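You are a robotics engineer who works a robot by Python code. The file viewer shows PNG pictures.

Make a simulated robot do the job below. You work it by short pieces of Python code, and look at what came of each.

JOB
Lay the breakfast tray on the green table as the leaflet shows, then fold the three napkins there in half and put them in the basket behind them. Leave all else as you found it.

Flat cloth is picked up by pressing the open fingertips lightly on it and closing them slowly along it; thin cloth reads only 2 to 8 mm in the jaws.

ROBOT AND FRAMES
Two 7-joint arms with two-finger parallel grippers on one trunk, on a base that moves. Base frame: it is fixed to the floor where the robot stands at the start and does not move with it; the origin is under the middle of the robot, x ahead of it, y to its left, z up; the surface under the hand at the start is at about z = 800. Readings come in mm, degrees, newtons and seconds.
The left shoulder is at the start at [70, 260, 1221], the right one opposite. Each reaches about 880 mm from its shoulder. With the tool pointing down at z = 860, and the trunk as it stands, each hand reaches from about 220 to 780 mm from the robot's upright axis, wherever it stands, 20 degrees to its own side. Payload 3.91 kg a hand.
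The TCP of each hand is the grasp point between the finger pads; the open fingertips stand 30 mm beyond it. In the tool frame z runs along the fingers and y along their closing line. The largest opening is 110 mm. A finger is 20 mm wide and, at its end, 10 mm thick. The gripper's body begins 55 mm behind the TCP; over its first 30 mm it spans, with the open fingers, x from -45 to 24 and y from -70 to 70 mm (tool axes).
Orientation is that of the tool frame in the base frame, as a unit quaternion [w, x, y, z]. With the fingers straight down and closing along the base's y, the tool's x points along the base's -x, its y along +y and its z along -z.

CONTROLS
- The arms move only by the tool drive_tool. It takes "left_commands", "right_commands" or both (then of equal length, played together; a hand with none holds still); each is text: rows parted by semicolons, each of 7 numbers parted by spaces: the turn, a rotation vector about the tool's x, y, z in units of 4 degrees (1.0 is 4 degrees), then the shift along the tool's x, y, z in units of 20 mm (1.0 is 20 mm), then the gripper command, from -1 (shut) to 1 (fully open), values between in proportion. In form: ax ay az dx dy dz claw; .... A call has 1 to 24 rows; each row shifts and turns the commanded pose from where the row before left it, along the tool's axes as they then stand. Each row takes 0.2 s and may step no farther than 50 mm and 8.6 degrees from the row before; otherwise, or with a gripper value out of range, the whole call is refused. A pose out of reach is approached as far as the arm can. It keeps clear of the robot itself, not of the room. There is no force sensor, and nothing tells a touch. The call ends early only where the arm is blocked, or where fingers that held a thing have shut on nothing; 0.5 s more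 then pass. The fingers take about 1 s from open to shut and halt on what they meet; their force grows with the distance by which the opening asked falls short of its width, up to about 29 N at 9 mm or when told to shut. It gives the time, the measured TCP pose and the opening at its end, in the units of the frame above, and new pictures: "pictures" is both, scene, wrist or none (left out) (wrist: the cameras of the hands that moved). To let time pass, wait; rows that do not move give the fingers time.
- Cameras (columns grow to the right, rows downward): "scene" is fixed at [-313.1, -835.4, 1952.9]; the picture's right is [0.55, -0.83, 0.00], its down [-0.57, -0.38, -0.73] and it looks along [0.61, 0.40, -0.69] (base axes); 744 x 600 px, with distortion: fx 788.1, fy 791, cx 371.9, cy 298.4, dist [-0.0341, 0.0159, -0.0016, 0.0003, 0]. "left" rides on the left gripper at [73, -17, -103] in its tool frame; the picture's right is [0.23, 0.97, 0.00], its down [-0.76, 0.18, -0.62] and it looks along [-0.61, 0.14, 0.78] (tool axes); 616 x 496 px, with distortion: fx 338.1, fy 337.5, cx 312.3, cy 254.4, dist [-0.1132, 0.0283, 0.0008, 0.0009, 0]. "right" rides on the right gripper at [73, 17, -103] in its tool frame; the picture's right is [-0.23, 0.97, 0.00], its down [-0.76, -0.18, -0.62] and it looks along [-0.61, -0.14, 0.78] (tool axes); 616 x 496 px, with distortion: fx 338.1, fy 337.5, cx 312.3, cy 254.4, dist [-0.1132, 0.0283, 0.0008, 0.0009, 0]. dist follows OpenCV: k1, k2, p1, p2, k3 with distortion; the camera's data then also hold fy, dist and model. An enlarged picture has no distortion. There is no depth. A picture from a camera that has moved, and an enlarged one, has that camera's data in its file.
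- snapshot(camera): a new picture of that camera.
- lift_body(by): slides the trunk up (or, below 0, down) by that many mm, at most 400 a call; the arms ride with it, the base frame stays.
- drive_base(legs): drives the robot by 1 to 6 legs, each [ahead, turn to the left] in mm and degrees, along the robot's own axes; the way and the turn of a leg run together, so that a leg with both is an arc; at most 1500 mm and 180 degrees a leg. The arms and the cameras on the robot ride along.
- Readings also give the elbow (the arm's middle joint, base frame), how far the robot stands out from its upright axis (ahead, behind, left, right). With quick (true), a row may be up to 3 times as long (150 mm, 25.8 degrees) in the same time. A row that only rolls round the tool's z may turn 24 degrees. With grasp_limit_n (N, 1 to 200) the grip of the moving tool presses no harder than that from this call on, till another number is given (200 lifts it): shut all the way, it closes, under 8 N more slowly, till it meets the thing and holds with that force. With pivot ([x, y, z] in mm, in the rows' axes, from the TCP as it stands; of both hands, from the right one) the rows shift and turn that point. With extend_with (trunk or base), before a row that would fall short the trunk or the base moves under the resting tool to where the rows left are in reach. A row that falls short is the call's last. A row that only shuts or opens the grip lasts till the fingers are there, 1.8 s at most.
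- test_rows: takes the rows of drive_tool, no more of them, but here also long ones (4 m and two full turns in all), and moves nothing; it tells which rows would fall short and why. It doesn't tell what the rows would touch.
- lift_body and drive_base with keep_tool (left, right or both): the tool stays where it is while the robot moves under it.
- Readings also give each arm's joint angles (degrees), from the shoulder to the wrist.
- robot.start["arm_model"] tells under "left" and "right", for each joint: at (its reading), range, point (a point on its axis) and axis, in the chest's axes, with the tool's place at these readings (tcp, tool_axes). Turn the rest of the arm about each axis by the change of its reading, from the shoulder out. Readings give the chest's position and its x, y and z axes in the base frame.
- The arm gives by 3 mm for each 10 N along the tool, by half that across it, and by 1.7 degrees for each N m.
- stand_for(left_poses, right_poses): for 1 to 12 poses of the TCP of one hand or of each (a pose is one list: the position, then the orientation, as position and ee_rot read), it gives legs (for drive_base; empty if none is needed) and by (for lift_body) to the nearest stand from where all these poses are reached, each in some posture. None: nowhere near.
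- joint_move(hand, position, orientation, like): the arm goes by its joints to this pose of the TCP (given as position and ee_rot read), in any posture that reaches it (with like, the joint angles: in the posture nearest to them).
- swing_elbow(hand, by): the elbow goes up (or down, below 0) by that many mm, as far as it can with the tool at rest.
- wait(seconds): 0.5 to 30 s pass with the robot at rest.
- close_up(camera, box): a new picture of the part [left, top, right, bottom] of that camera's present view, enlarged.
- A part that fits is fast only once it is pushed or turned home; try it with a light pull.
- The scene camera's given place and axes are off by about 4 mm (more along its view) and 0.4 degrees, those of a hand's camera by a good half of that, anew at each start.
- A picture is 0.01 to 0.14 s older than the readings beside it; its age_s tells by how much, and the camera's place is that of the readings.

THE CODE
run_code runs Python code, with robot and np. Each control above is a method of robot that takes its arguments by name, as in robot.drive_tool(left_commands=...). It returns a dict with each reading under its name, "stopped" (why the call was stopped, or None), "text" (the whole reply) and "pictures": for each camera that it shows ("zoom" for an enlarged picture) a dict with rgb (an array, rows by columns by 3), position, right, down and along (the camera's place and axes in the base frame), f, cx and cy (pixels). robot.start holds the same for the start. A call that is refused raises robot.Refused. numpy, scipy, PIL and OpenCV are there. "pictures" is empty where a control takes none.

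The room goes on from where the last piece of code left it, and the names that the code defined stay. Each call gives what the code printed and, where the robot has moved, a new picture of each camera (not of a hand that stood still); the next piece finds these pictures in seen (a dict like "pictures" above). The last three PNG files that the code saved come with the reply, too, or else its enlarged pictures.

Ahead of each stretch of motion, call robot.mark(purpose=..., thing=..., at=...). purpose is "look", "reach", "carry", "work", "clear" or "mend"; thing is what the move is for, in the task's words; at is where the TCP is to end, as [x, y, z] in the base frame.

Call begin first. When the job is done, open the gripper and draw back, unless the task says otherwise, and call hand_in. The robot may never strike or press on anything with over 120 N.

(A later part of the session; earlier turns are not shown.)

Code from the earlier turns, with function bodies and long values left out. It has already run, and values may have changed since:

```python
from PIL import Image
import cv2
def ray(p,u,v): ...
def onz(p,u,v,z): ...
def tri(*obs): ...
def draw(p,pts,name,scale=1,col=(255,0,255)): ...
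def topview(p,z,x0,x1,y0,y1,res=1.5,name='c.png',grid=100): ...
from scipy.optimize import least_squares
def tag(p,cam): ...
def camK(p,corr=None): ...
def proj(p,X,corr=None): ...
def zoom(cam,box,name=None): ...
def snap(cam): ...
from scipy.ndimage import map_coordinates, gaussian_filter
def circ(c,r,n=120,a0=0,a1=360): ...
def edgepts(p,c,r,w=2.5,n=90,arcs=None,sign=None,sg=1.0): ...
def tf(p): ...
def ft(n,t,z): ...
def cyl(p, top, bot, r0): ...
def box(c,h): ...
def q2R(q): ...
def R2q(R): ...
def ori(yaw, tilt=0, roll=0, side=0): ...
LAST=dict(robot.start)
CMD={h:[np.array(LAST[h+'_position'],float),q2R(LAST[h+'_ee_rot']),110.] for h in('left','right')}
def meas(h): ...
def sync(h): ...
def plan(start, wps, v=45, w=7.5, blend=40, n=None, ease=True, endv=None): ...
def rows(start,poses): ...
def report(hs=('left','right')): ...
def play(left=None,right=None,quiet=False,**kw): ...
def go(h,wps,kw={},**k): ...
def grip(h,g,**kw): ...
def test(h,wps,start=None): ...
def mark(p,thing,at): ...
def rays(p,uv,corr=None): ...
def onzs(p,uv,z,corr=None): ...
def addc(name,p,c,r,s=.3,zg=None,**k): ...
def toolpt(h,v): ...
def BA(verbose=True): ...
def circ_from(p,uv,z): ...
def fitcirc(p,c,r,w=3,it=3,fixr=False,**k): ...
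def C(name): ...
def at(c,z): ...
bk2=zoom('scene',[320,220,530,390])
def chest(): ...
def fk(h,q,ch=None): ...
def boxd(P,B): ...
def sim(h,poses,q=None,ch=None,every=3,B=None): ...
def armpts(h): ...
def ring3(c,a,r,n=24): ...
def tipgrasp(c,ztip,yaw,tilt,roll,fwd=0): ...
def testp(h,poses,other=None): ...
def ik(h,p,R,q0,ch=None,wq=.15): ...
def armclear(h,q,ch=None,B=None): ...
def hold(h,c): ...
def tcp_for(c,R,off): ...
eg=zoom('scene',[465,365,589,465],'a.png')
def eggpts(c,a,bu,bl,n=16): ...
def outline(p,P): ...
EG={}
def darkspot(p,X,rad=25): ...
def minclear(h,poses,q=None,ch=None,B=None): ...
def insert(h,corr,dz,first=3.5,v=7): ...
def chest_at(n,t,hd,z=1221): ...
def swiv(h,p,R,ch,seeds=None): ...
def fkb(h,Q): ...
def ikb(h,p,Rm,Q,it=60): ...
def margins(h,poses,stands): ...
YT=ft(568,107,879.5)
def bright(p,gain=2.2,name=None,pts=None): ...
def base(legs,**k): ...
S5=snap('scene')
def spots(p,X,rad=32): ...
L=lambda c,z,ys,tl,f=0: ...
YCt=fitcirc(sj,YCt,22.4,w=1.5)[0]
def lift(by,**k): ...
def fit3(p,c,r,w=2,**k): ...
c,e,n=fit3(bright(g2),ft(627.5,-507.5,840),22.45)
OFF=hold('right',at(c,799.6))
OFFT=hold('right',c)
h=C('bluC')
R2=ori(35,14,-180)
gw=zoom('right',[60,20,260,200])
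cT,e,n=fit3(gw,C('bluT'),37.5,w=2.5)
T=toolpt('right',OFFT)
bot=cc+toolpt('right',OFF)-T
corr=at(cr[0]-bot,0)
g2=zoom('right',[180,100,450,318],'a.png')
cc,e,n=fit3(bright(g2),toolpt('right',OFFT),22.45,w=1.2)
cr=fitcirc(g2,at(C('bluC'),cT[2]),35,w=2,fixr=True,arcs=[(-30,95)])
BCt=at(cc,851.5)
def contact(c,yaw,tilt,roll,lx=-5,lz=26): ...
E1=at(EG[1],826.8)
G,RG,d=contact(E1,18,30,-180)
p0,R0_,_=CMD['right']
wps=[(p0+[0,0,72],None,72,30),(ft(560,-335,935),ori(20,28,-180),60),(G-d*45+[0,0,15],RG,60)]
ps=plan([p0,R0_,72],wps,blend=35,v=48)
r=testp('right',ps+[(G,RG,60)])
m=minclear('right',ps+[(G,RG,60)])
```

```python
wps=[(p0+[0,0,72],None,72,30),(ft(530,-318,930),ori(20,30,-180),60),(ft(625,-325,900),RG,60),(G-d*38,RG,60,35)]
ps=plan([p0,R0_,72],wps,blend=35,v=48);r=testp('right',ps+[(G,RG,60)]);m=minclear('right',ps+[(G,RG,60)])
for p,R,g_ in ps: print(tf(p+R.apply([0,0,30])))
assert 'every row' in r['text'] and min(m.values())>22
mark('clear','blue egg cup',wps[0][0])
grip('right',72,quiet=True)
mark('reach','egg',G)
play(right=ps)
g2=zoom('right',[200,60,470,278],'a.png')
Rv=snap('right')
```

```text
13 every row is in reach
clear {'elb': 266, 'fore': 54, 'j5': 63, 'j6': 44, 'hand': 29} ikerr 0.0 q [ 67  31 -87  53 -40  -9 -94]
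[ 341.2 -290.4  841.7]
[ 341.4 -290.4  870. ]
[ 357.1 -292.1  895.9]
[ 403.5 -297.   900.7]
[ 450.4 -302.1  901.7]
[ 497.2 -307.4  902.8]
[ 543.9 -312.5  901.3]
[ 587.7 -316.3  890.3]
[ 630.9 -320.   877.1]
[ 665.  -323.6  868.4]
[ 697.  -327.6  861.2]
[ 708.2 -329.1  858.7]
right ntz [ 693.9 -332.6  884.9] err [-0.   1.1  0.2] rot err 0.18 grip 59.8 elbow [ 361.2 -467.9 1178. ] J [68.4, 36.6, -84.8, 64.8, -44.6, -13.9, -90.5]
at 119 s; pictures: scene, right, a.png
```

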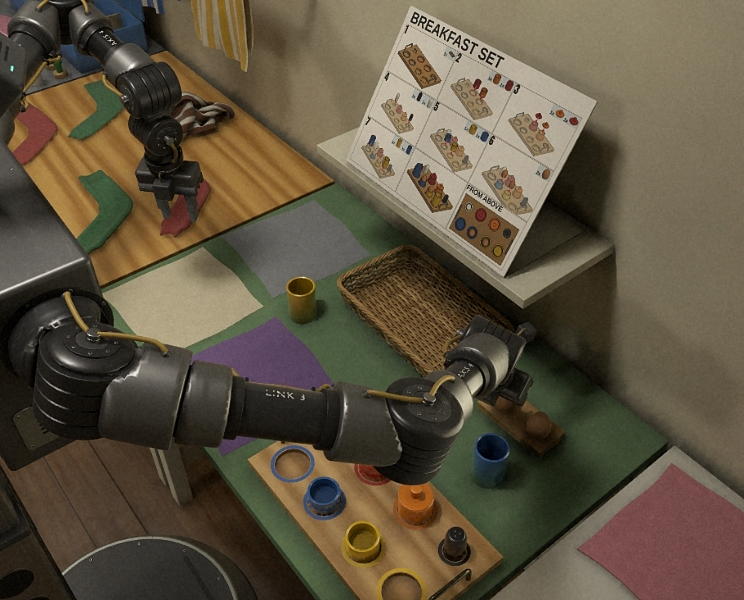

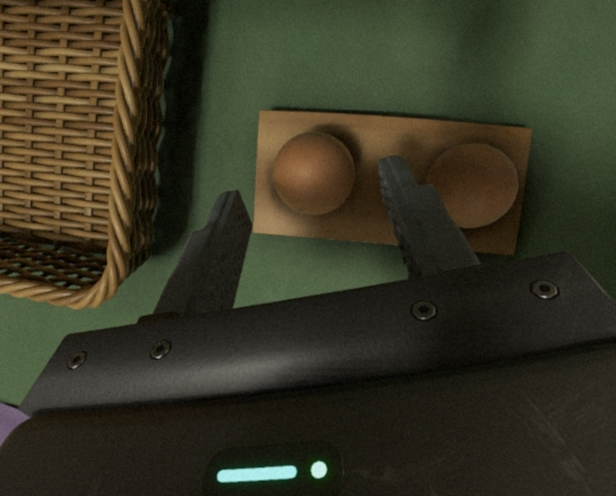

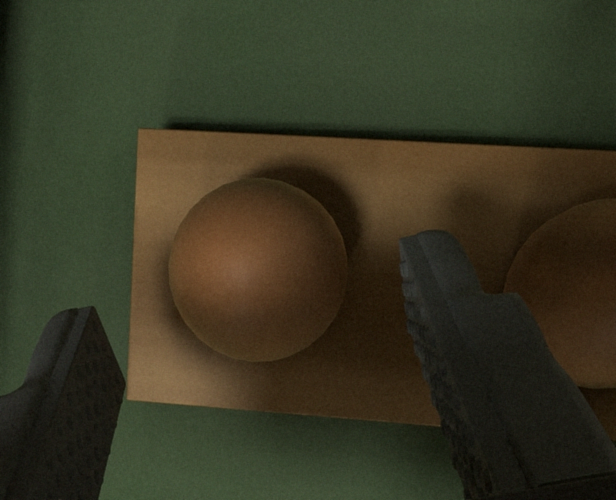

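```python
g3=zoom('right',[390,100,560,270]);bkA=zoom('right',[0,0,260,330])
def eggP(x):
    n,t,z,a,bu,bl=x;ph=np.radians(np.linspace(-80,89,40))[:,None];th=np.linspace(0,2*np.pi,90,endpoint=False)[None]
    c=ft(n,t,z);b=(bu+bl)/2+(bu-bl)/2*np.sin(ph)
    return np.stack([c[0]+a*np.cos(ph)*np.cos(th),c[1]+a*np.cos(ph)*np.sin(th),c[2]+b*np.sin(ph)+0*th],-1).reshape(-1,3)
ANG=np.radians(np.arange(0,360,10));DIRS=np.c_[np.cos(ANG),np.sin(ANG)]
def support(p,x):
    uv=proj(p,eggP(x));s=uv@DIRS.T;return s.max(0),uv[s.argmax(0)]
def sil_edges(p,x,w):
    s,uv=support(p,x);im=gaussian_filter(np.sqrt(p['rgb'].astype(float)),(1.2,1.2,0));ds=np.linspace(-w,w,int(4*w)+1);out=[]
    for i in range(len(DIRS)):
        q=uv[i]+ds[:,None]*DIRS[i];tn=np.array([-DIRS[i][1],DIRS[i][0]])
        v=np.mean([np.stack([map_coordinates(im[...,k],[q[:,1]+o*tn[1],q[:,0]+o*tn[0]],order=1) for k in range(3)],-1) for o in(-3,0,3)],0)
        m=np.linalg.norm(np.gradient(v,axis=0),axis=1);out.append(s[i]+ds[np.argmax(m)])
    return np.array(out)
def fit_egg(ps,x0,free=(0,1,2,3,4,5),dz=None):
    x=np.array(x0,float);free=list(free)
    for w in(10,6,4):
        E=[sil_edges(p,x,w) for p in ps]
        def f(y):
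            xx=x.copy();xx[free]=y;return np.concatenate([support(p,xx)[0]-e for p,e in zip(ps,E)]+[[(xx[5]-24)/2]])
        s=least_squares(f,x[free],loss='cauchy',f_scale=.7,diff_step=1e-4);x[free]=s.x
    return x,np.median(np.abs(s.fun))
X1,e1=fit_egg([eg,g2],[720.3,-325.5,826.5,21.6,31,24]);X2,e2=fit_egg([eg,g3],[723.2,-405.7,826.5,21.6,31,24]);print(X1,e1,X2,e2)
def drawsil(p,xs,name):
    im=bright(p,1.8)['rgb'].copy()
    for x in xs:
        for u,v in support(p,x)[1]: cv2.circle(im,(int(round(u)),int(round(v))),1,(255,0,255),-1)
    Image.fromarray(im).save(name)
drawsil(eg,[X1,X2],'a.png');drawsil(g2,[X1],'b.png');drawsil(g3,[X2],'c.png')
print('board',tri((g2,139,129),(eg,230,107)),tri((g2,128,400),(eg,75,218)))
```

```text
[ 720.2 -324.4  827.7   21.3   28.7   27.7] 0.3927070617161377 [ 723.6 -404.8  825.6   21.5   31.9   23.1] 0.5629794418797331
board (array([ 624. , -511.6,  814. ]), [0.5, 0.5]) (array([ 556.8, -492.5,  815.1]), [0.2, 0.2])
at 119 s; pictures: a.png, b.png, c.png
```

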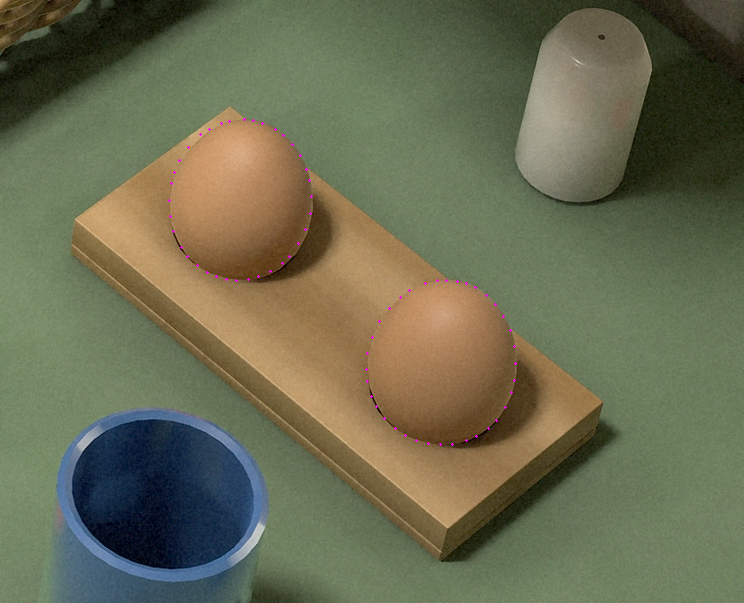

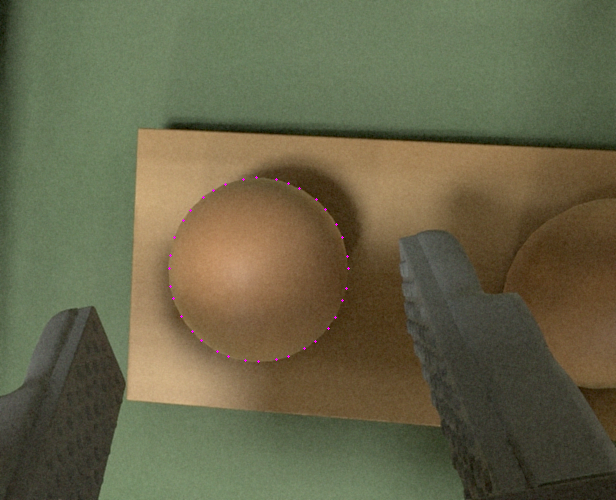

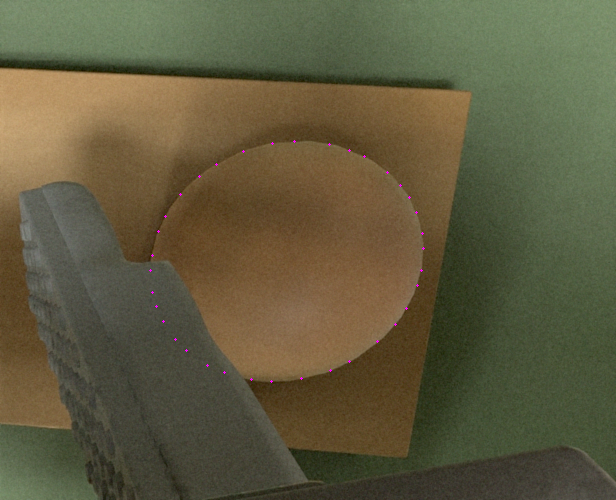

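```python
E1=ft(720.2,-324.6,827.3);G,RG,d=contact(E1,18,30,-180)
mark('reach','egg',G)
go('right',[(G,RG,58,18)])
grip('right',0,grasp_limit_n=7)
g2=zoom('right',[200,90,440,285],'a.png')
X,e=fit_egg([g2],[720.2,-324.6,826,21.4,30,24],free=(0,1,3));print(X,e)
drawsil(g2,[X],'a.png')
sj=zoom('scene',[465,345,589,445],'b.png')
```

```text
right ntz [ 711.3 -326.4  852.3] err [-0.7  0.9 -0. ] rot err 0.18 grip 59.8 elbow [ 374.1 -437.3 1162. ] J [66.7, 31.1, -86.2, 53.8, -40.7, -10.0, -94.7]
right ntz [ 712.1 -326.1  852.5] err [0.2 1.2 0.2] rot err 0.05 grip 41.6 elbow [ 374.8 -436.  1162. ] J [66.8, 30.9, -86.2, 53.4, -40.8, -9.7, -94.8]
[ 719.8 -323.2  826.    21.6   30.    24. ] 0.3657572928359514
at 122 s; pictures: scene, right, a.png, b.png
```

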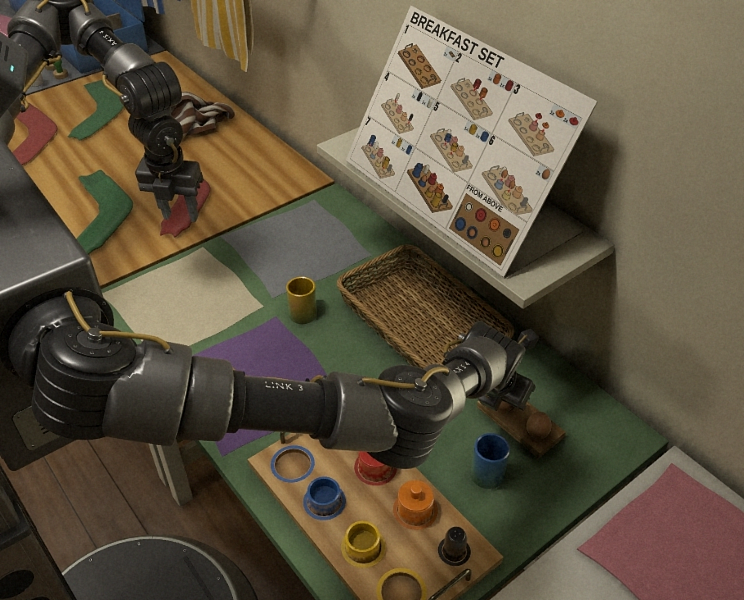

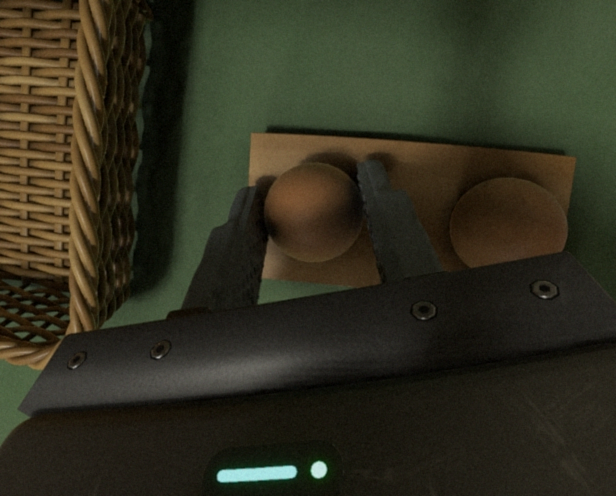

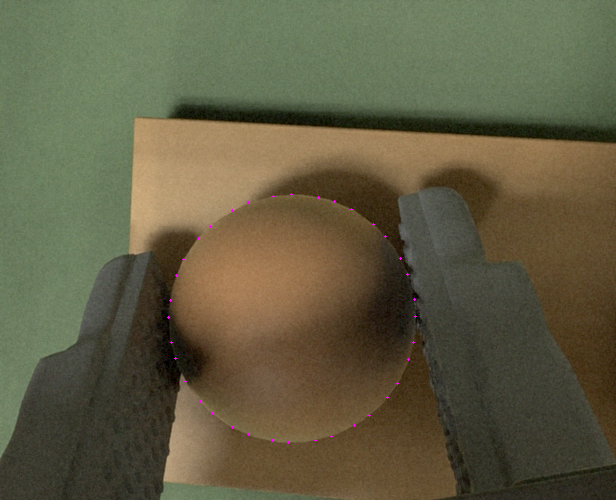

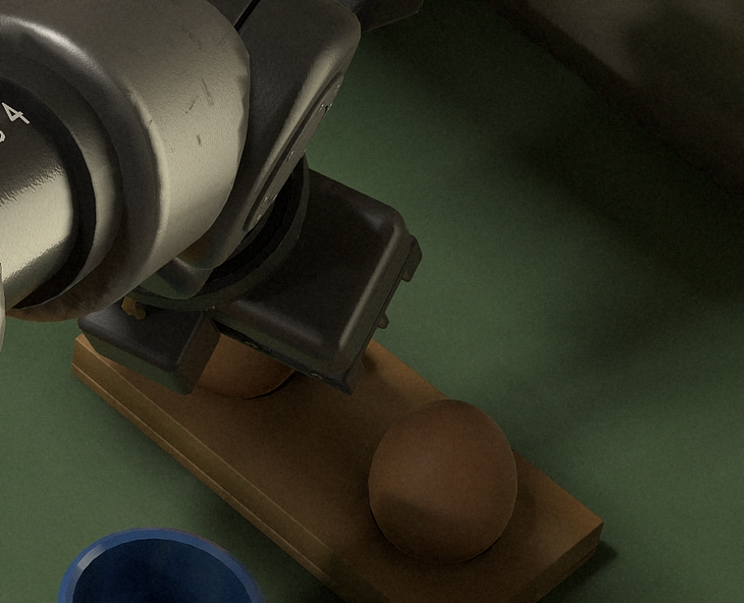

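```python
OFF=hold('right',ft(X[0],X[1],827.3));print(OFF)
p0=CMD['right'][0]
for yw in(50,60,70):
    R2=ori(yw,30,-180)
    wps=[(p0+ft(0,0,32),None,0,18),(ft(630,-322,905),None,0,35),(ft(520,-325,945),ori((18+yw)/2+10,30,-180),0,40),(tcp_for(at(BCt,917)+ft(22,-8,0),R2,OFF),R2,0,40),(tcp_for(at(BCt,897),R2,OFF),R2,0,30),(tcp_for(at(BCt,880),R2,OFF),R2,0,20)]
    ps=plan(CMD['right'],wps,blend=25);r=testp('right',ps);m=minclear('right',ps)
    if 'every row' in r['text'] and yw>=60: break
for p,R,g_ in ps: print(tf(p+R.apply(OFF))-[0,0,24])
assert 'every row' in r['text'] and min(m.values())>22
mark('carry','egg',tcp_for(at(BCt,858.5),R2,OFF))
play(right=ps)
g2=zoom('right',[200,90,440,285],'a.png')
Rv=snap('right')
```

```text
[-5.5 -0.3 25.9]
15 every row is in reach
clear {'elb': 270, 'fore': 54, 'j5': 63, 'j6': 41, 'hand': 23} ikerr 0.0 q [  51   73  -90  135  -34  -31 -104]
16 every row is in reach
clear {'elb': 270, 'fore': 54, 'j5': 63, 'j6': 41, 'hand': 23} ikerr 0.0 q [  54   73  -90  133  -37  -23 -112]
[ 719.7 -324.4  811.6]
[ 718.  -324.3  828.4]
[ 693.7 -322.8  841.7]
[ 661.7 -320.7  849.7]
[ 631.4 -319.4  858.4]
[ 605.8 -318.9  867.2]
[ 580.1 -318.7  876.4]
[ 554.3 -318.6  885.5]
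[ 528.2 -317.9  893. ]
[ 491.9 -314.4  895.2]
[ 454.1 -309.6  894.6]
[ 416.3 -304.8  893.9]
[ 378.5 -300.1  893.3]
[ 349.6 -293.6  882.1]
[ 339.6 -290.   862.6]
[ 339.6 -290.   856. ]
right ntz [ 335.5 -296.3  905.5] err [-0.3  1.   0.3] rot err 0.10 grip 41.6 elbow [ 173.2 -615.8 1213. ] J [55.3, 72.8, -92.2, 133.0, -36.3, -23.5, -111.9]
at 126 s; pictures: scene, right, a.png
```

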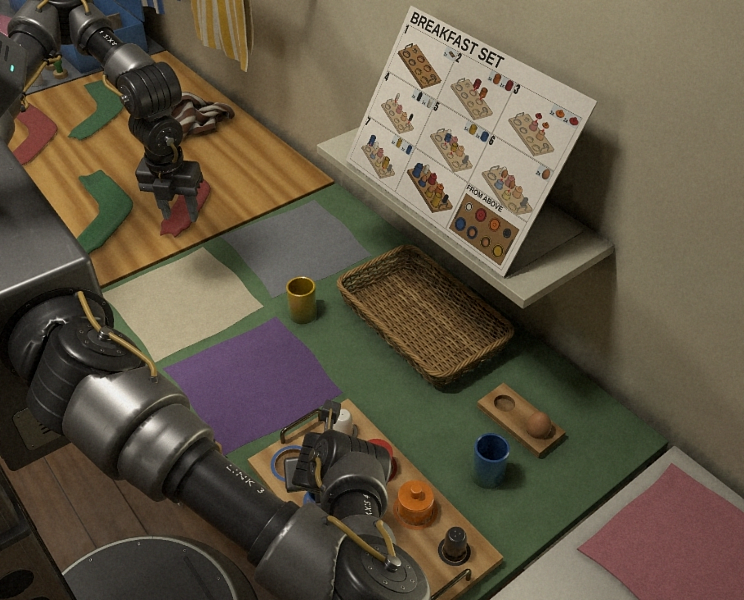

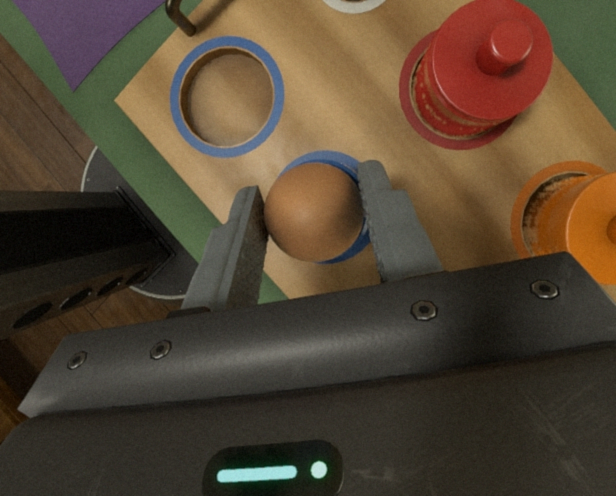

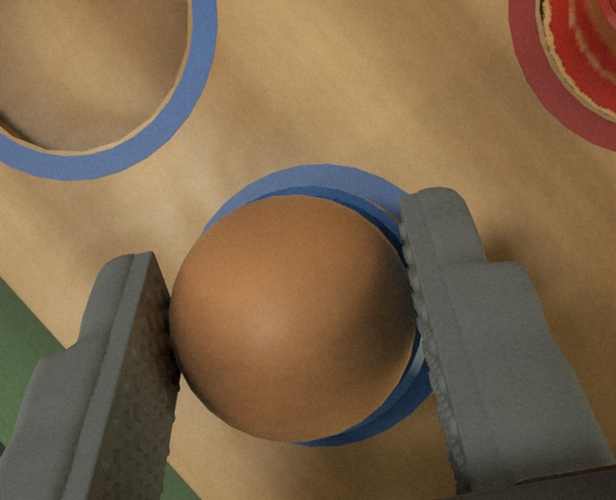

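```python
gw=zoom('right',[150,20,320,175]);cT,e,n=fit3(gw,C('bluT'),37.5,w=2.5);print('bluT',tf(cT),e,n,'diff',tf(cT-C('bluT')))
cr=fitcirc(g2,at(C('bluC'),cT[2]),35,w=2,fixr=True,arcs=[(10,100),(210,260)]);print('ring',tf(cr[0]),cr[2],tf(cr[0]-C('bluC')))
T=tf(toolpt('right',OFF));X,e=fit_egg([g2],[T[0],T[1],T[2]-1.3,21.5,30,24],free=(0,1,3));print(X,e,T)
cup=cr[0]+ft(-.1,.4,0);corr=at(cup-ft(*X[:3]),0);print(tf(corr));assert np.linalg.norm(corr)<3
insert('right',corr,T[2]-857.6,first=8,v=6)
g2=zoom('right',[200,90,440,285],'a.png')
print('lowest corner',tf(toolpt('right',[-10,0,30])))
```

```text
bluT [ 339.7 -196.   818. ] 0.04996274281717916 90 diff [0.4 0.7 0. ]
ring [ 340.1 -289.2  818. ] 0.047662707514746216 [ 0.6  0.8 -0.1]
[ 339.9 -289.4  879.    21.6   30.    24. ] 0.288537222684198 [ 339.3 -289.   880.3]
[0.  0.6 0. ]
right ntz [ 335.1 -295.7  883.6] err [-0.4  0.4  0.8] rot err 0.10 grip 41.6 elbow [ 175.4 -613.  1201. ] J [51.9, 71.5, -92.9, 130.1, -32.5, -24.1, -115.9]
went down 21.9 of 22.7 side [-0.5  0.   0. ]
lowest corner [ 338.3 -290.2  852.6]
at 128 s; pictures: scene, right, a.png
```

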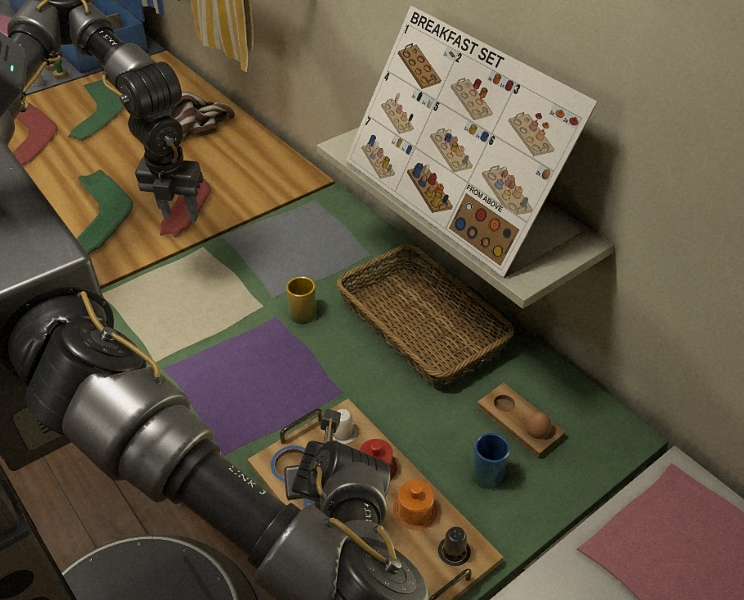

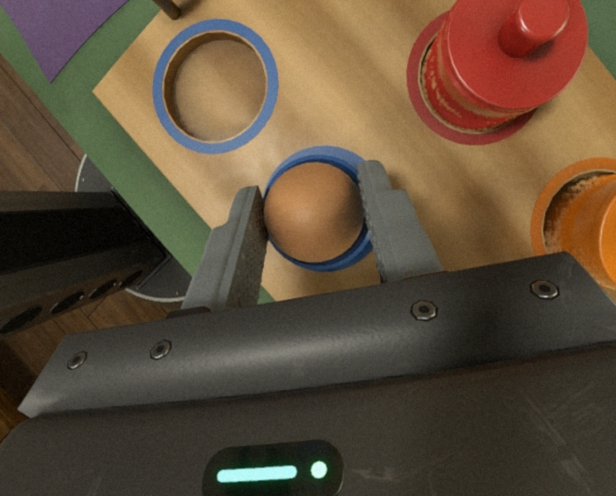

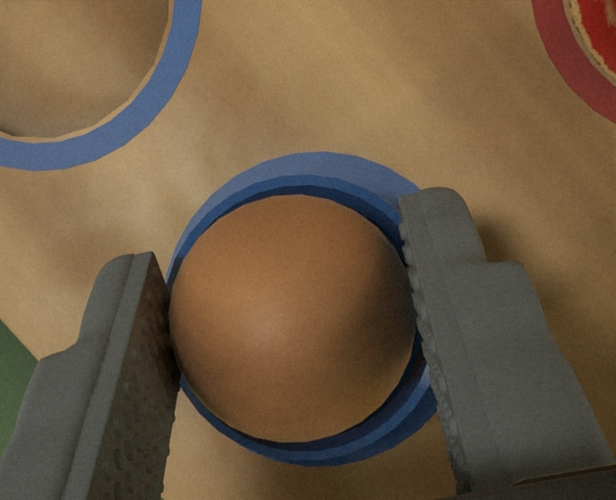

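```python
E2=ft(723.5,-405.0,827.3);G,RG,d=contact(E2,8,30,-180)
p0,R0_,_=CMD['right']
wps=[(p0+[0,0,48],None,56,28),(ft(480,-370,940),ori(35,30,-180),58),(ft(635,-412,930),ori(10,30,-180),58),(G-d*40,RG,58,35),(G,RG,58,18)]
ps=plan([p0,R0_,56],wps,blend=30,v=48);r=testp('right',ps);m=minclear('right',ps)
for p,R,g_ in ps: print(tf(p+R.apply([-10,0,30])))
assert 'every row' in r['text'] and min(m.values())>22
mark('clear','egg',wps[0][0])
grip('right',56,quiet=True)
g2=zoom('right',[200,90,440,285],'a.png')
mark('reach','second egg',G)
play(right=ps)
g2=zoom('right',[200,90,440,285])
X,e=fit_egg([g2],[723.5,-405,826,21.5,30,24],free=(0,1,3));print(X,e,tf(toolpt('right',[-5,0,26])))
drawsil(g2,[X],'b.png')
sj=zoom('scene',[270,440,410,580],'c.png')
```

```text
14 every row is in reach
clear {'elb': 280, 'fore': 84, 'j5': 79, 'j6': 55, 'hand': 23} ikerr 0.0 q [ 67  34 -88  48 -39  -7 -91]
[ 338.6 -290.6  865.5]
[ 342.4 -292.6  892.1]
[ 377.2 -310.4  902.2]
[ 419.5 -332.3  904.9]
[ 461.8 -354.2  907.5]
[ 505.9 -372.1  907.6]
[ 551.4 -385.2  904.8]
[ 597.  -398.2  901.9]
[ 641.  -408.7  894.8]
[ 670.7 -409.5  878. ]
[ 697.6 -408.1  856.9]
[ 709.4 -407.   841.9]
[ 718.1 -405.8  826.7]
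[ 721.2 -405.3  821.3]
right ntz [ 715.4 -405.6  852.7] err [0.5 0.6 0.4] rot err 0.12 grip 58.7 elbow [ 365.9 -453.7 1166. ] J [67.0, 34.1, -86.4, 47.6, -39.9, -7.7, -91.7]
[ 723.8 -404.6  826.    21.6   30.    24. ] 0.1136605423042738 [ 724.  -404.4  827.7]
at 132 s; pictures: scene, right, a.png, b.png, c.png
```

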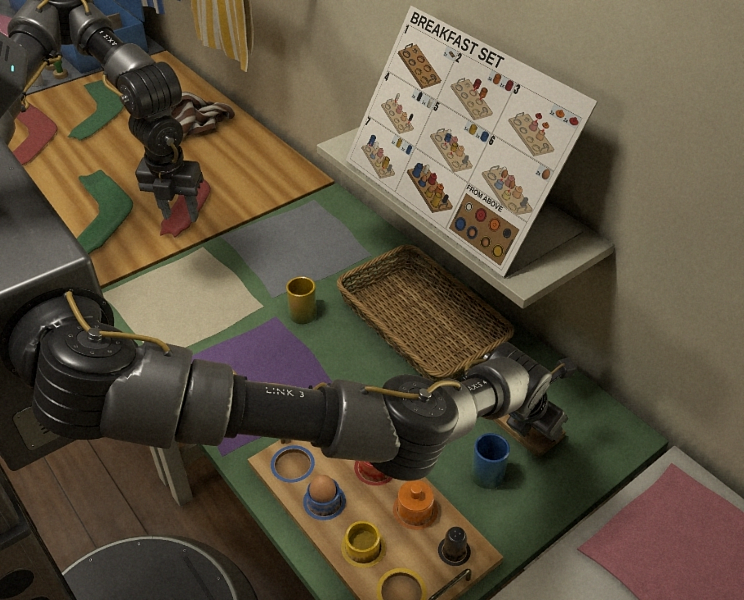

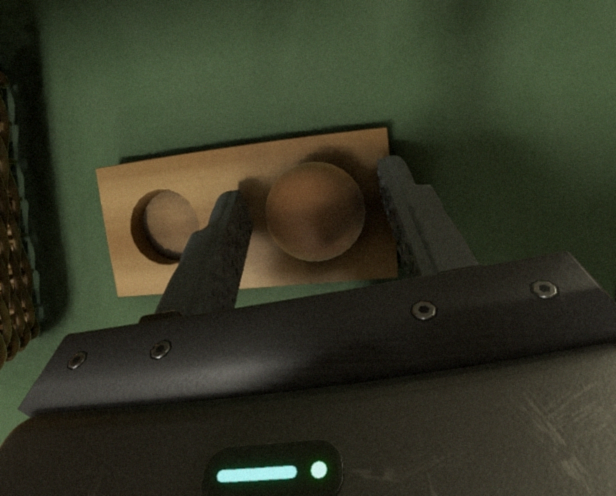

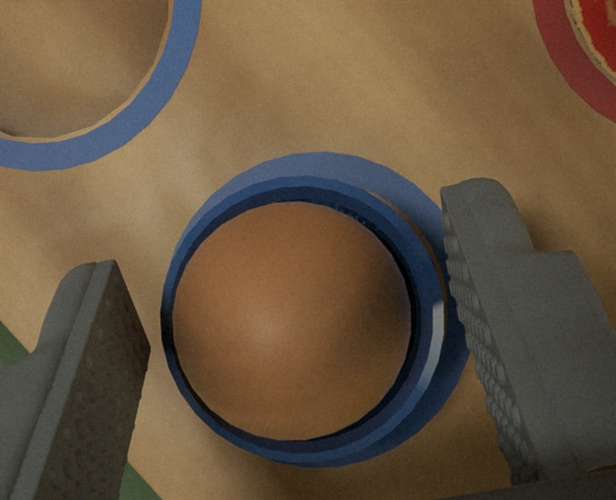

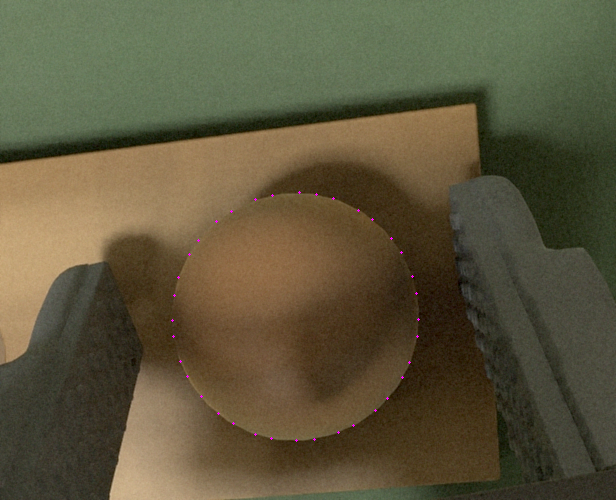

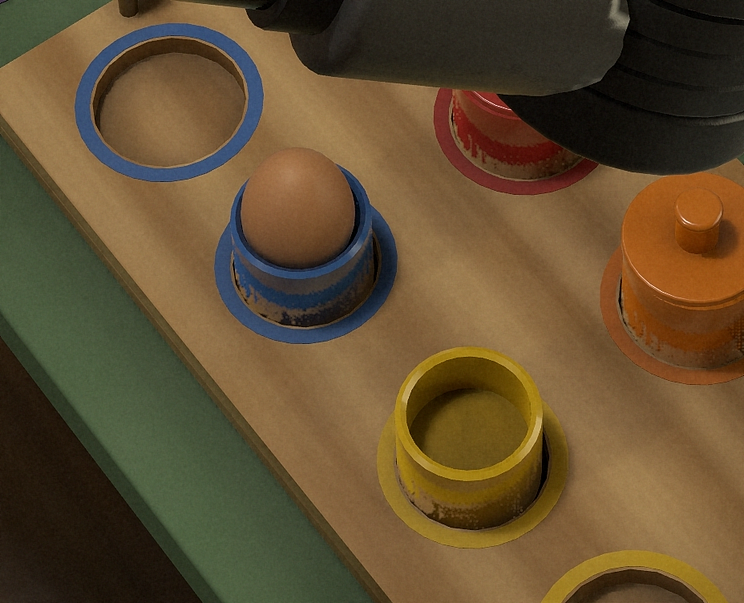

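```python
grip('right',0,grasp_limit_n=7)
assert 39<LAST['right_grip_width']<44
g2=zoom('right',[200,90,440,285])
X,e=fit_egg([g2],[723.5,-405,826,21.5,30,24],free=(0,1,3));print(X,e)
OFF=hold('right',ft(X[0],X[1],827.3));print(OFF)
p0=CMD['right'][0];R2=ori(35,30,-180);YCt=at(YCt,851.5)
wps=[(p0+ft(0,0,32),None,0,18),(ft(690,-428,928),None,0,30),(ft(610,-428,947),ori(15,30,-180),0,40),(tcp_for(at(YCt,920)+ft(22,0,0),R2,OFF),R2,0,42),(tcp_for(at(YCt,897),R2,OFF),R2,0,30),(tcp_for(at(YCt,880),R2,OFF),R2,0,20)]
ps=plan(CMD['right'],wps,blend=25);r=testp('right',ps);m=minclear('right',ps)
for p,R,g_ in ps: print(tf(p+R.apply(OFF))-[0,0,24])
assert 'every row' in r['text'] and min(m.values())>22
mark('carry','second egg',tcp_for(at(YCt,858.5),R2,OFF))
play(right=ps)
g2=zoom('right',[200,90,440,285],'a.png')
Rv=snap('right')
```

```text
right ntz [ 714.7 -405.2  853.3] err [-0.2  1.   1. ] rot err 0.12 grip 41.4 elbow [ 366.2 -454.6 1167. ] J [67.0, 34.2, -86.3, 47.9, -40.0, -7.8, -91.6]
[ 723.4 -403.5  826.    21.6   30.    24. ] 0.43913384381846754
[-5.3 -0.5 26.9]
15 every row is in reach
clear {'elb': 286, 'fore': 85, 'j5': 80, 'j6': 44, 'hand': 30} ikerr 0.0 q [  50   87  -93  130  -22  -24 -106]
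[ 723.6 -404.5  811.1]
[ 722.8 -405.2  828.5]
[ 714.  -412.9  851.2]
[ 697.6 -423.2  872.8]
[ 662.8 -425.8  886.5]
[ 624.6 -425.   894.7]
[ 584.2 -421.1  896.9]
[ 543.4 -416.1  896.7]
[ 502.5 -411.1  896.6]
[ 461.7 -406.2  896.4]
[ 420.8 -401.2  896.2]
[ 379.9 -396.3  896.1]
[ 348.9 -394.   883.8]
[ 338.6 -394.   862.8]
[ 338.6 -394.   856. ]
right ntz [ 331.7 -398.8  906.6] err [0.1 0.6 0.6] rot err 0.14 grip 41.4 elbow [  96.4 -638.2 1259. ] J [48.3, 86.6, -91.7, 130.6, -22.6, -23.9, -106.0]
at 138 s; pictures: scene, right, a.png
```

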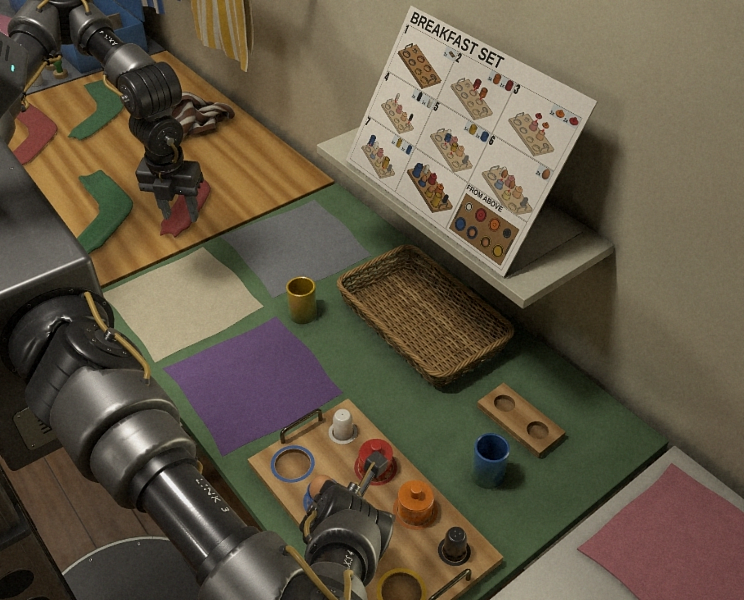

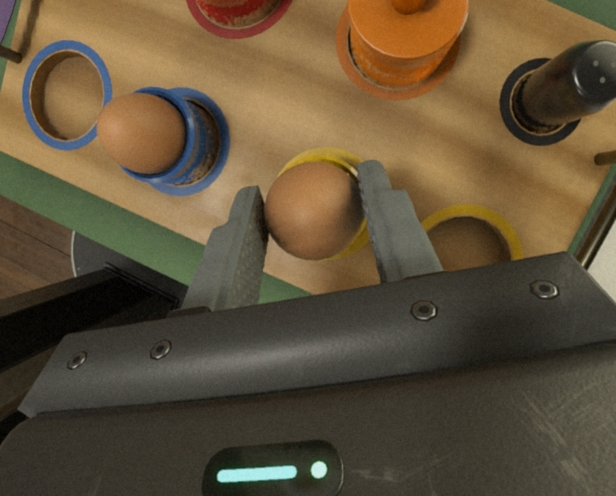

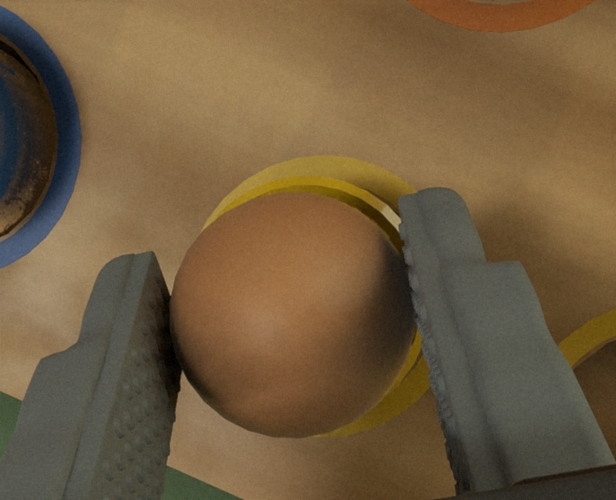

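```python
cr=fitcirc(g2,at(C('yelC'),817.8),35,w=2,fixr=True,arcs=[(-10,75),(185,235)]);print('ring',tf(cr[0]),cr[2],tf(cr[0]-C('yelC')))
cu=fitcirc(g2,at(cr[0]+ft(-1,.4,0),849),26.6,w=1.2,fixr=True,arcs=[(-10,75)]);print('cup',tf(cu[0]),cu[2])
T=tf(toolpt('right',OFF));X,e=fit_egg([g2],[T[0],T[1],T[2]-1.3,21.5,30,24],free=(0,1,3));print(X,e,T)
cup=(cr[0]+ft(-1.0,.4,0)+cu[0])/2;corr=at(cup-ft(*X[:3]),0);print(tf(corr));assert np.linalg.norm(corr)<3
insert('right',corr,toolpt('right',[-10,0,30])[2]-851.7,first=8,v=6)
g2=zoom('right',[200,90,440,285],'a.png')
print('lowest corner',tf(toolpt('right',[-10,0,30])))
```

```text
ring [ 340.9 -393.5  817.8] 0.04904056515054123 [ 1.1  0.6 -0.2]
cup [ 340.  -392.3  849. ] 0.0378041409884986
[ 339.  -393.6  879.3   21.6   30.    24. ] 0.404424511791035 [ 338.7 -393.4  880.6]
[1.  0.9 0. ]
right ntz [ 332.3 -397.2  883.6] err [-0.2  1.2  0.9] rot err 0.14 grip 41.4 elbow [ 105.2 -636.3 1245. ] J [45.5, 84.2, -93.1, 127.6, -18.3, -24.3, -109.0]
went down 23.0 of 23.9 side [-0.5  0.6  0. ]
lowest corner [ 337.4 -393.6  852.6]
at 139 s; pictures: scene, right, a.png
```

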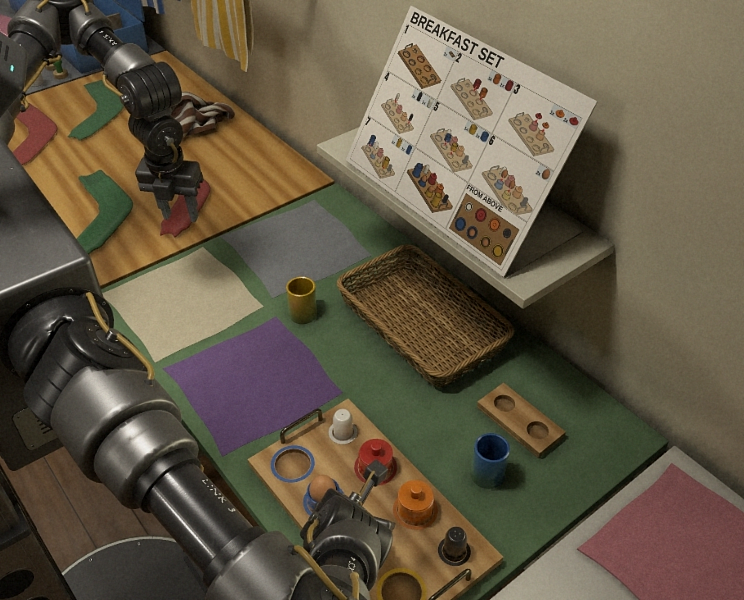

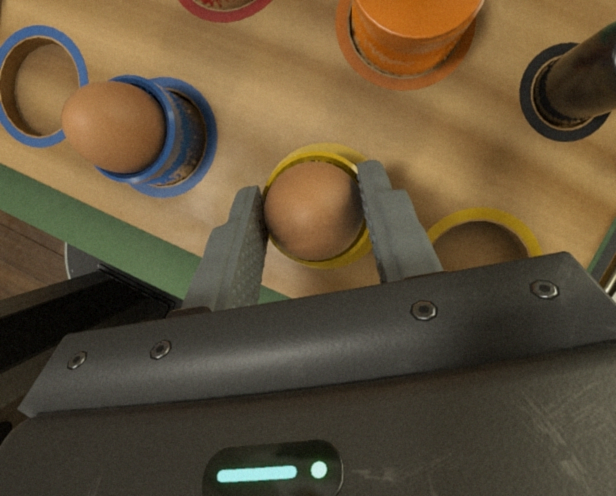

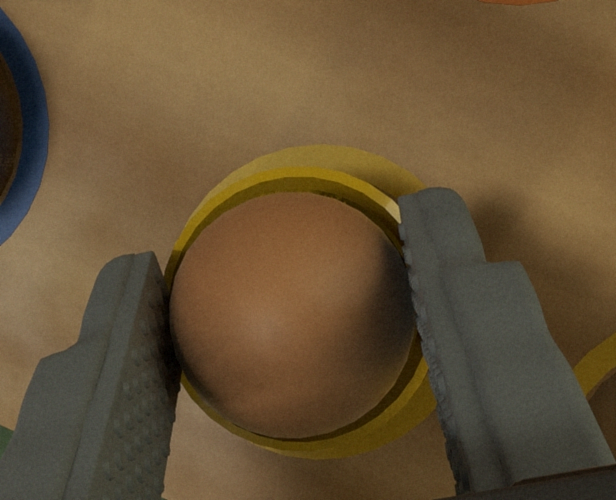

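```python
ytS=zoom('scene',[265,260,345,330])
c,e,n=fit3(ytS,*circ_from(ytS,proj(ytS,circ(YT,25,8)),879.5)[:1],24.9,w=2.5);print('scene',tf(fitcirc(ytS,YT,24.9,w=2)[0]))
YT=fitcirc(ytS,YT,24.9,w=2)[0]
G,RG,d=tipgrasp(YT,851,45,24,-180,5)
p0,R0_,_=CMD['right']
wps=[(p0+[0,0,52],None,56,28),(ft(420,-270,950),ori(45,27,-180),70),(G-d*45+ft(-12,-14,22),RG,80),(G,RG,80,25)]
ps=plan([p0,R0_,56],wps,blend=35,v=48);r=testp('right',ps);m=minclear('right',ps)
for p,R,g_ in ps: print(tf(p+R.apply([-10,0,30])))
print('left hand',tf(meas('left')[0]))
assert 'every row' in r['text'] and min(m.values())>22
mark('clear','second egg',wps[0][0])
grip('right',56,quiet=True)
g2=zoom('right',[200,90,440,285],'a.png')
mark('reach','yellow tumbler',G)
play(right=ps)
g2=zoom('right',[170,100,460,335],'b.png')
print(fit3(bright(g2),YT,24.9,w=2.5),tf(fit3(bright(g2),YT,24.9,w=2.5)[0]))
sj=zoom('scene',[270,440,410,580],'c.png')
```

```text
scene [567.4 106.7 879.5]
17 every row is in reach
clear {'elb': 213, 'fore': 122, 'j5': 111, 'j6': 124, 'hand': 81} ikerr 0.0 q [ 70  -6 -93  65 -56 -26 -76]
[ 337.6 -394.8  865.1]
[ 339.  -392.8  891.6]
[ 358.2 -364.   907.3]
[ 383.4 -326.3  911.7]
[ 408.5 -288.6  916.1]
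[ 429.2 -248.   918.1]
[ 444.2 -204.9  917.2]
[ 458.9 -161.5  916.1]
[ 473.6 -118.2  915. ]
[488.2 -74.9 913.9]
[502.9 -31.6 912.8]
[517.5  11.7 911.7]
[532.4  54.9 909.6]
[544.9  81.  894.3]
[553.5  91.9 874.8]
[561.6 100.7 854.2]
[564.5 103.8 846.9]
left hand [ 425.9  303.5 1025.4]
right ntz [562.9 102.7 878.7] err [0.5 1.1 0.3] rot err 0.15 grip 78.4 elbow [ 418.2 -196.  1171. ] J [71.1, -6.4, -95.3, 64.8, -55.0, -24.1, -73.9]
(array([571.7, -79. , 878.2]), 0.05000842536451522, 90) [567.5 105.5 878.2]
at 144 s; pictures: scene, right, a.png, b.png, c.png
```

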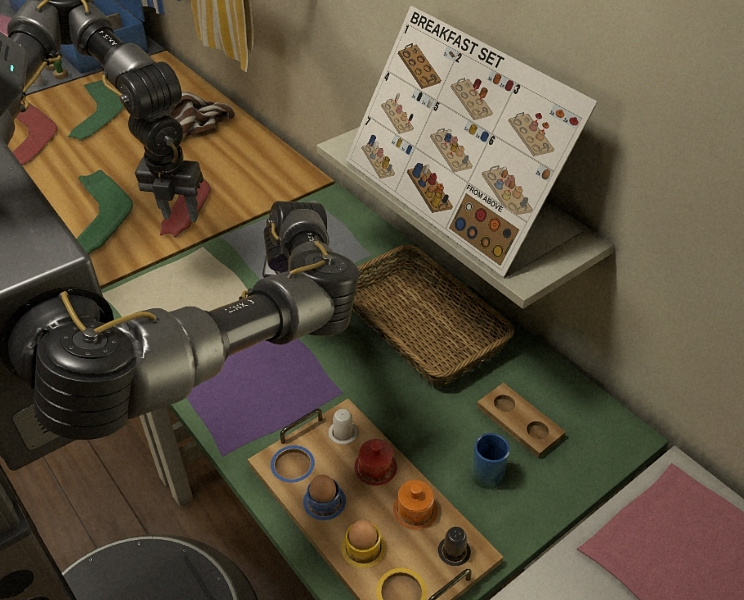

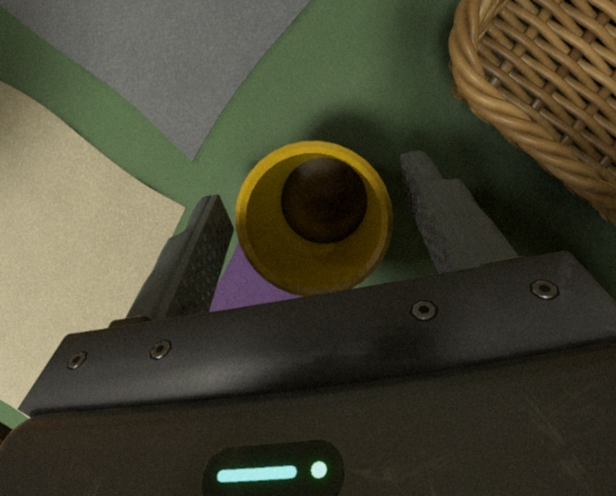

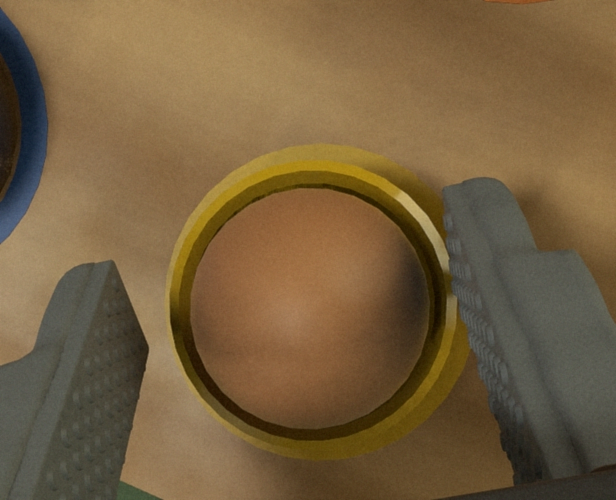

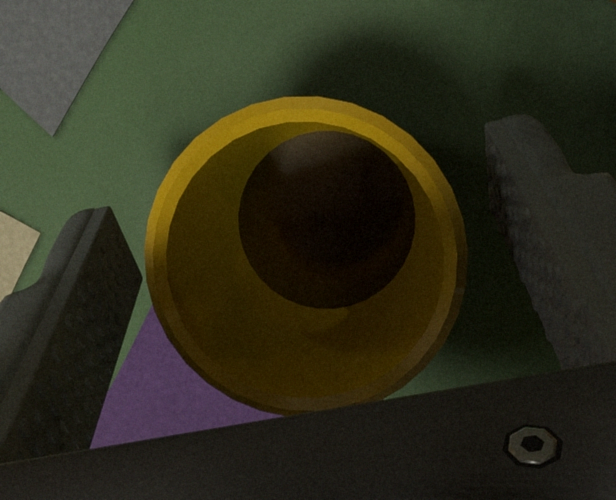

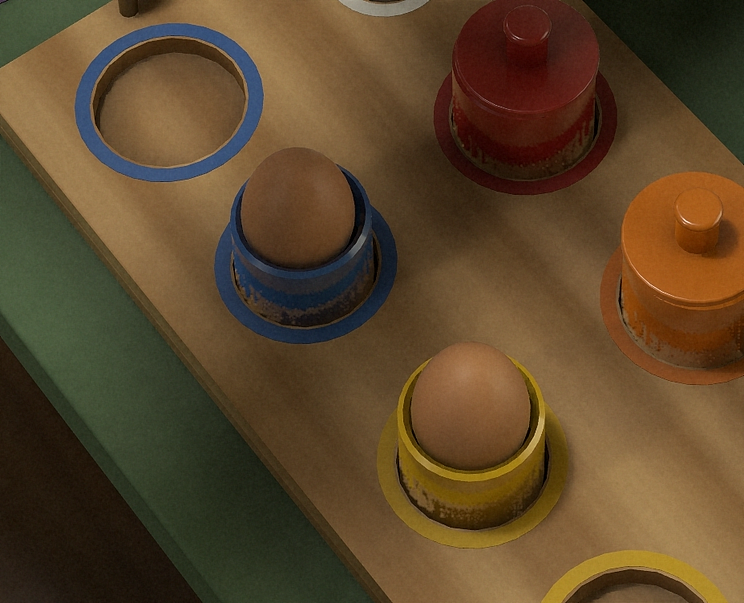

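```python
bkB=zoom('right',[420,0,616,240]);RvT=snap('right')
grip('right',0,grasp_limit_n=15)
assert 54<LAST['right_grip_width']<60
g2=zoom('right',[170,100,460,335]);bq=bright(g2)
c,e,n=fit3(bq,ft(567.5,105.5,878.2),24.9,w=2.5);cf,e2,n2=fit3(bq,at(c,802.5),24.9,w=2.5);print(tf(c),e,tf(cf),e2,n2)
OFF=hold('right',at(cf,799.6));OFFT=hold('right',c);OFFF=hold('right',cf)
h=C('yelT');R2=ori(68,24,-180);p0=CMD['right'][0]
wps=[(p0+ft(-3,-3,50),None,0,30),(ft(510,-60,982),ori(50,24,-180),0),(tcp_for(at(h,903)+ft(25,55,0),R2,OFF),R2,0),(tcp_for(at(h,893),R2,OFF),R2,0,35),(tcp_for(at(h,826),R2,OFF),R2,0,28)]
ps=plan(CMD['right'],wps,blend=25,v=48);r=testp('right',ps);m=minclear('right',ps)
for p,R,g_ in ps: print(tf(p+R.apply(OFF)))
assert 'every row' in r['text'] and min(m.values())>22
mark('carry','yellow tumbler',tcp_for(at(h,809),R2,OFF))
play(right=ps)
g2=zoom('right',[170,100,460,335],'a.png')
Rv=snap('right')
```

```text
right ntz [561.9 103.  878.7] err [-0.4  1.4  0.3] rot err 0.08 grip 57.7 elbow [ 418.2 -196.  1171. ] J [71.1, -6.4, -95.3, 65.1, -55.0, -24.3, -73.6]
[566.  106.8 878.2] 0.04782001458014662 [565.9 106.6 804.9] 0.04547241150679682 89
19 every row is in reach
clear {'elb': 214, 'fore': 125, 'j5': 117, 'j6': 125, 'hand': 72} ikerr 0.0 q [  62   87  -93  109  -45    7 -140]
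[565.4 104.3 813.9]
[562.5  98.6 842.3]
[550.6  61.8 862.9]
[537.3  19.2 877.4]
[523.9 -23.4 891.8]
[509.3 -66.6 902.3]
[ 492.2 -110.3  902.9]
[ 475.  -154.   902.9]
[ 457.8 -197.6  902.9]
[ 440.5 -241.3  902.9]
[ 423.3 -285.   903. ]
[ 406.1 -328.6  903. ]
[ 388.8 -372.3  903. ]
[ 371.5 -416.   902.9]
[ 356.3 -451.7  899.5]
[ 343.1 -480.8  888.9]
[ 340.1 -487.4  863. ]
[ 340.1 -487.4  835.6]
[ 340.1 -487.4  826. ]
right ntz [ 338.1 -491.3  905.3] err [0.2 0.9 0.2] rot err 0.35 grip 57.7 elbow [  98.6 -638.5 1269. ] J [59.3, 87.4, -90.3, 109.6, -45.5, 7.6, -140.4]
at 151 s; pictures: scene, right, a.png
```

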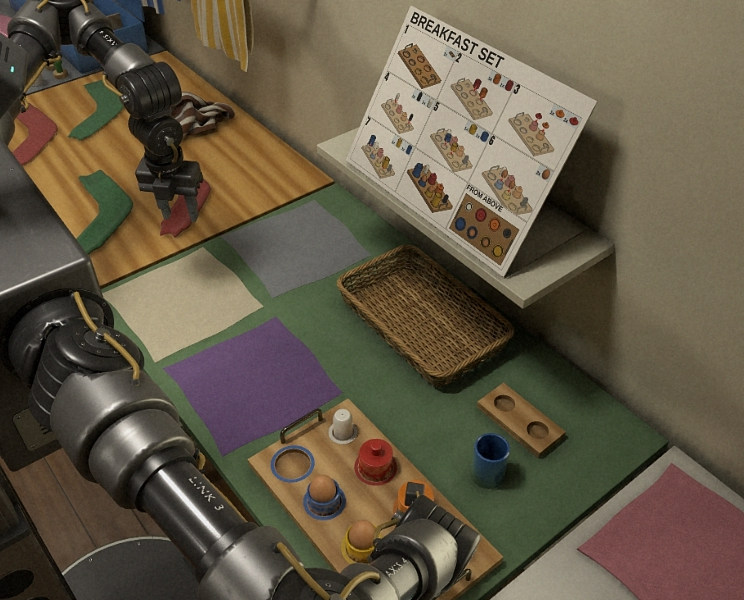

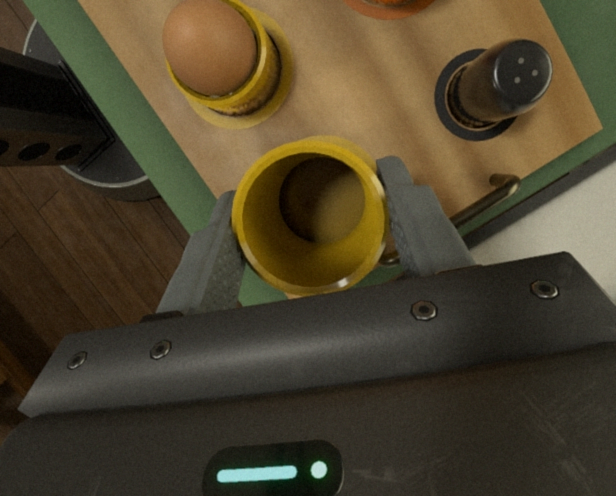

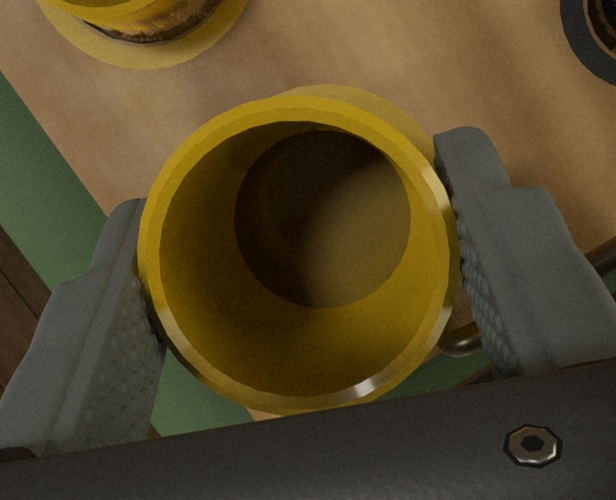

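```python
gw=zoom('right',[150,0,560,170]);ds=[]
for n_,r_,arcs in(('black',25.5,[(100,290)]),('yelC',35,[(210,350)])):
    c,e,n=fit3(gw,at(C(n_),817.8),r_,w=2.5,arcs=arcs);c2=fitcirc(gw,at(C(n_),817.8),r_,w=2.5,arcs=arcs,fixr=True)[0];print(n_,tf(c),e,n,'fixed z',tf(c2-C(n_)));ds.append(c2-C(n_))
cr=fitcirc(bright(g2,1.4),at(C('yelT')+np.mean(ds,0),817.8),37.5,w=1.5,fixr=True,arcs=[(15,75)],sign=[0,0,1]);print('ring',tf(cr[0]),cr[2],len(cr[3]),tf(cr[0]-C('yelT')))
cf,e,n=fit3(bright(g2),toolpt('right',OFFF),24.9,w=1.5);ct,e2,n2=fit3(bright(g2),toolpt('right',OFFT),24.9,w=1.5);print('floor',tf(cf),e,'top',tf(ct),e2,'pred',tf(toolpt('right',OFFF)),tf(toolpt('right',OFF)))
tgt=C('yelT')+np.mean(ds+[cr[0]-C('yelT')],0);corr=at(tgt-cf,0);print(tf(corr))
```

```text
black [ 448.  -485.9  818. ] 0.037885985763599805 48 fixed z [ 1.   1.5 -0.4]
yelC [ 339.1 -390.2  804.5] 0.16968386778150446 30 fixed z [ 0.4  1.  -0.2]
ring [ 341.2 -487.2  817.8] 0.16908541296672297 11 [ 1.1  0.2 -0.2]
floor [ 340.4 -486.6  831.8] 0.04717651982438831 top [ 340.4 -486.6  904.9] 0.047699927109022155 pred [ 340.4 -486.1  831.5] [ 340.4 -486.1  826.2]
[0.5 0.1 0. ]
at 151 s; pictures: 320_zoom.png
```

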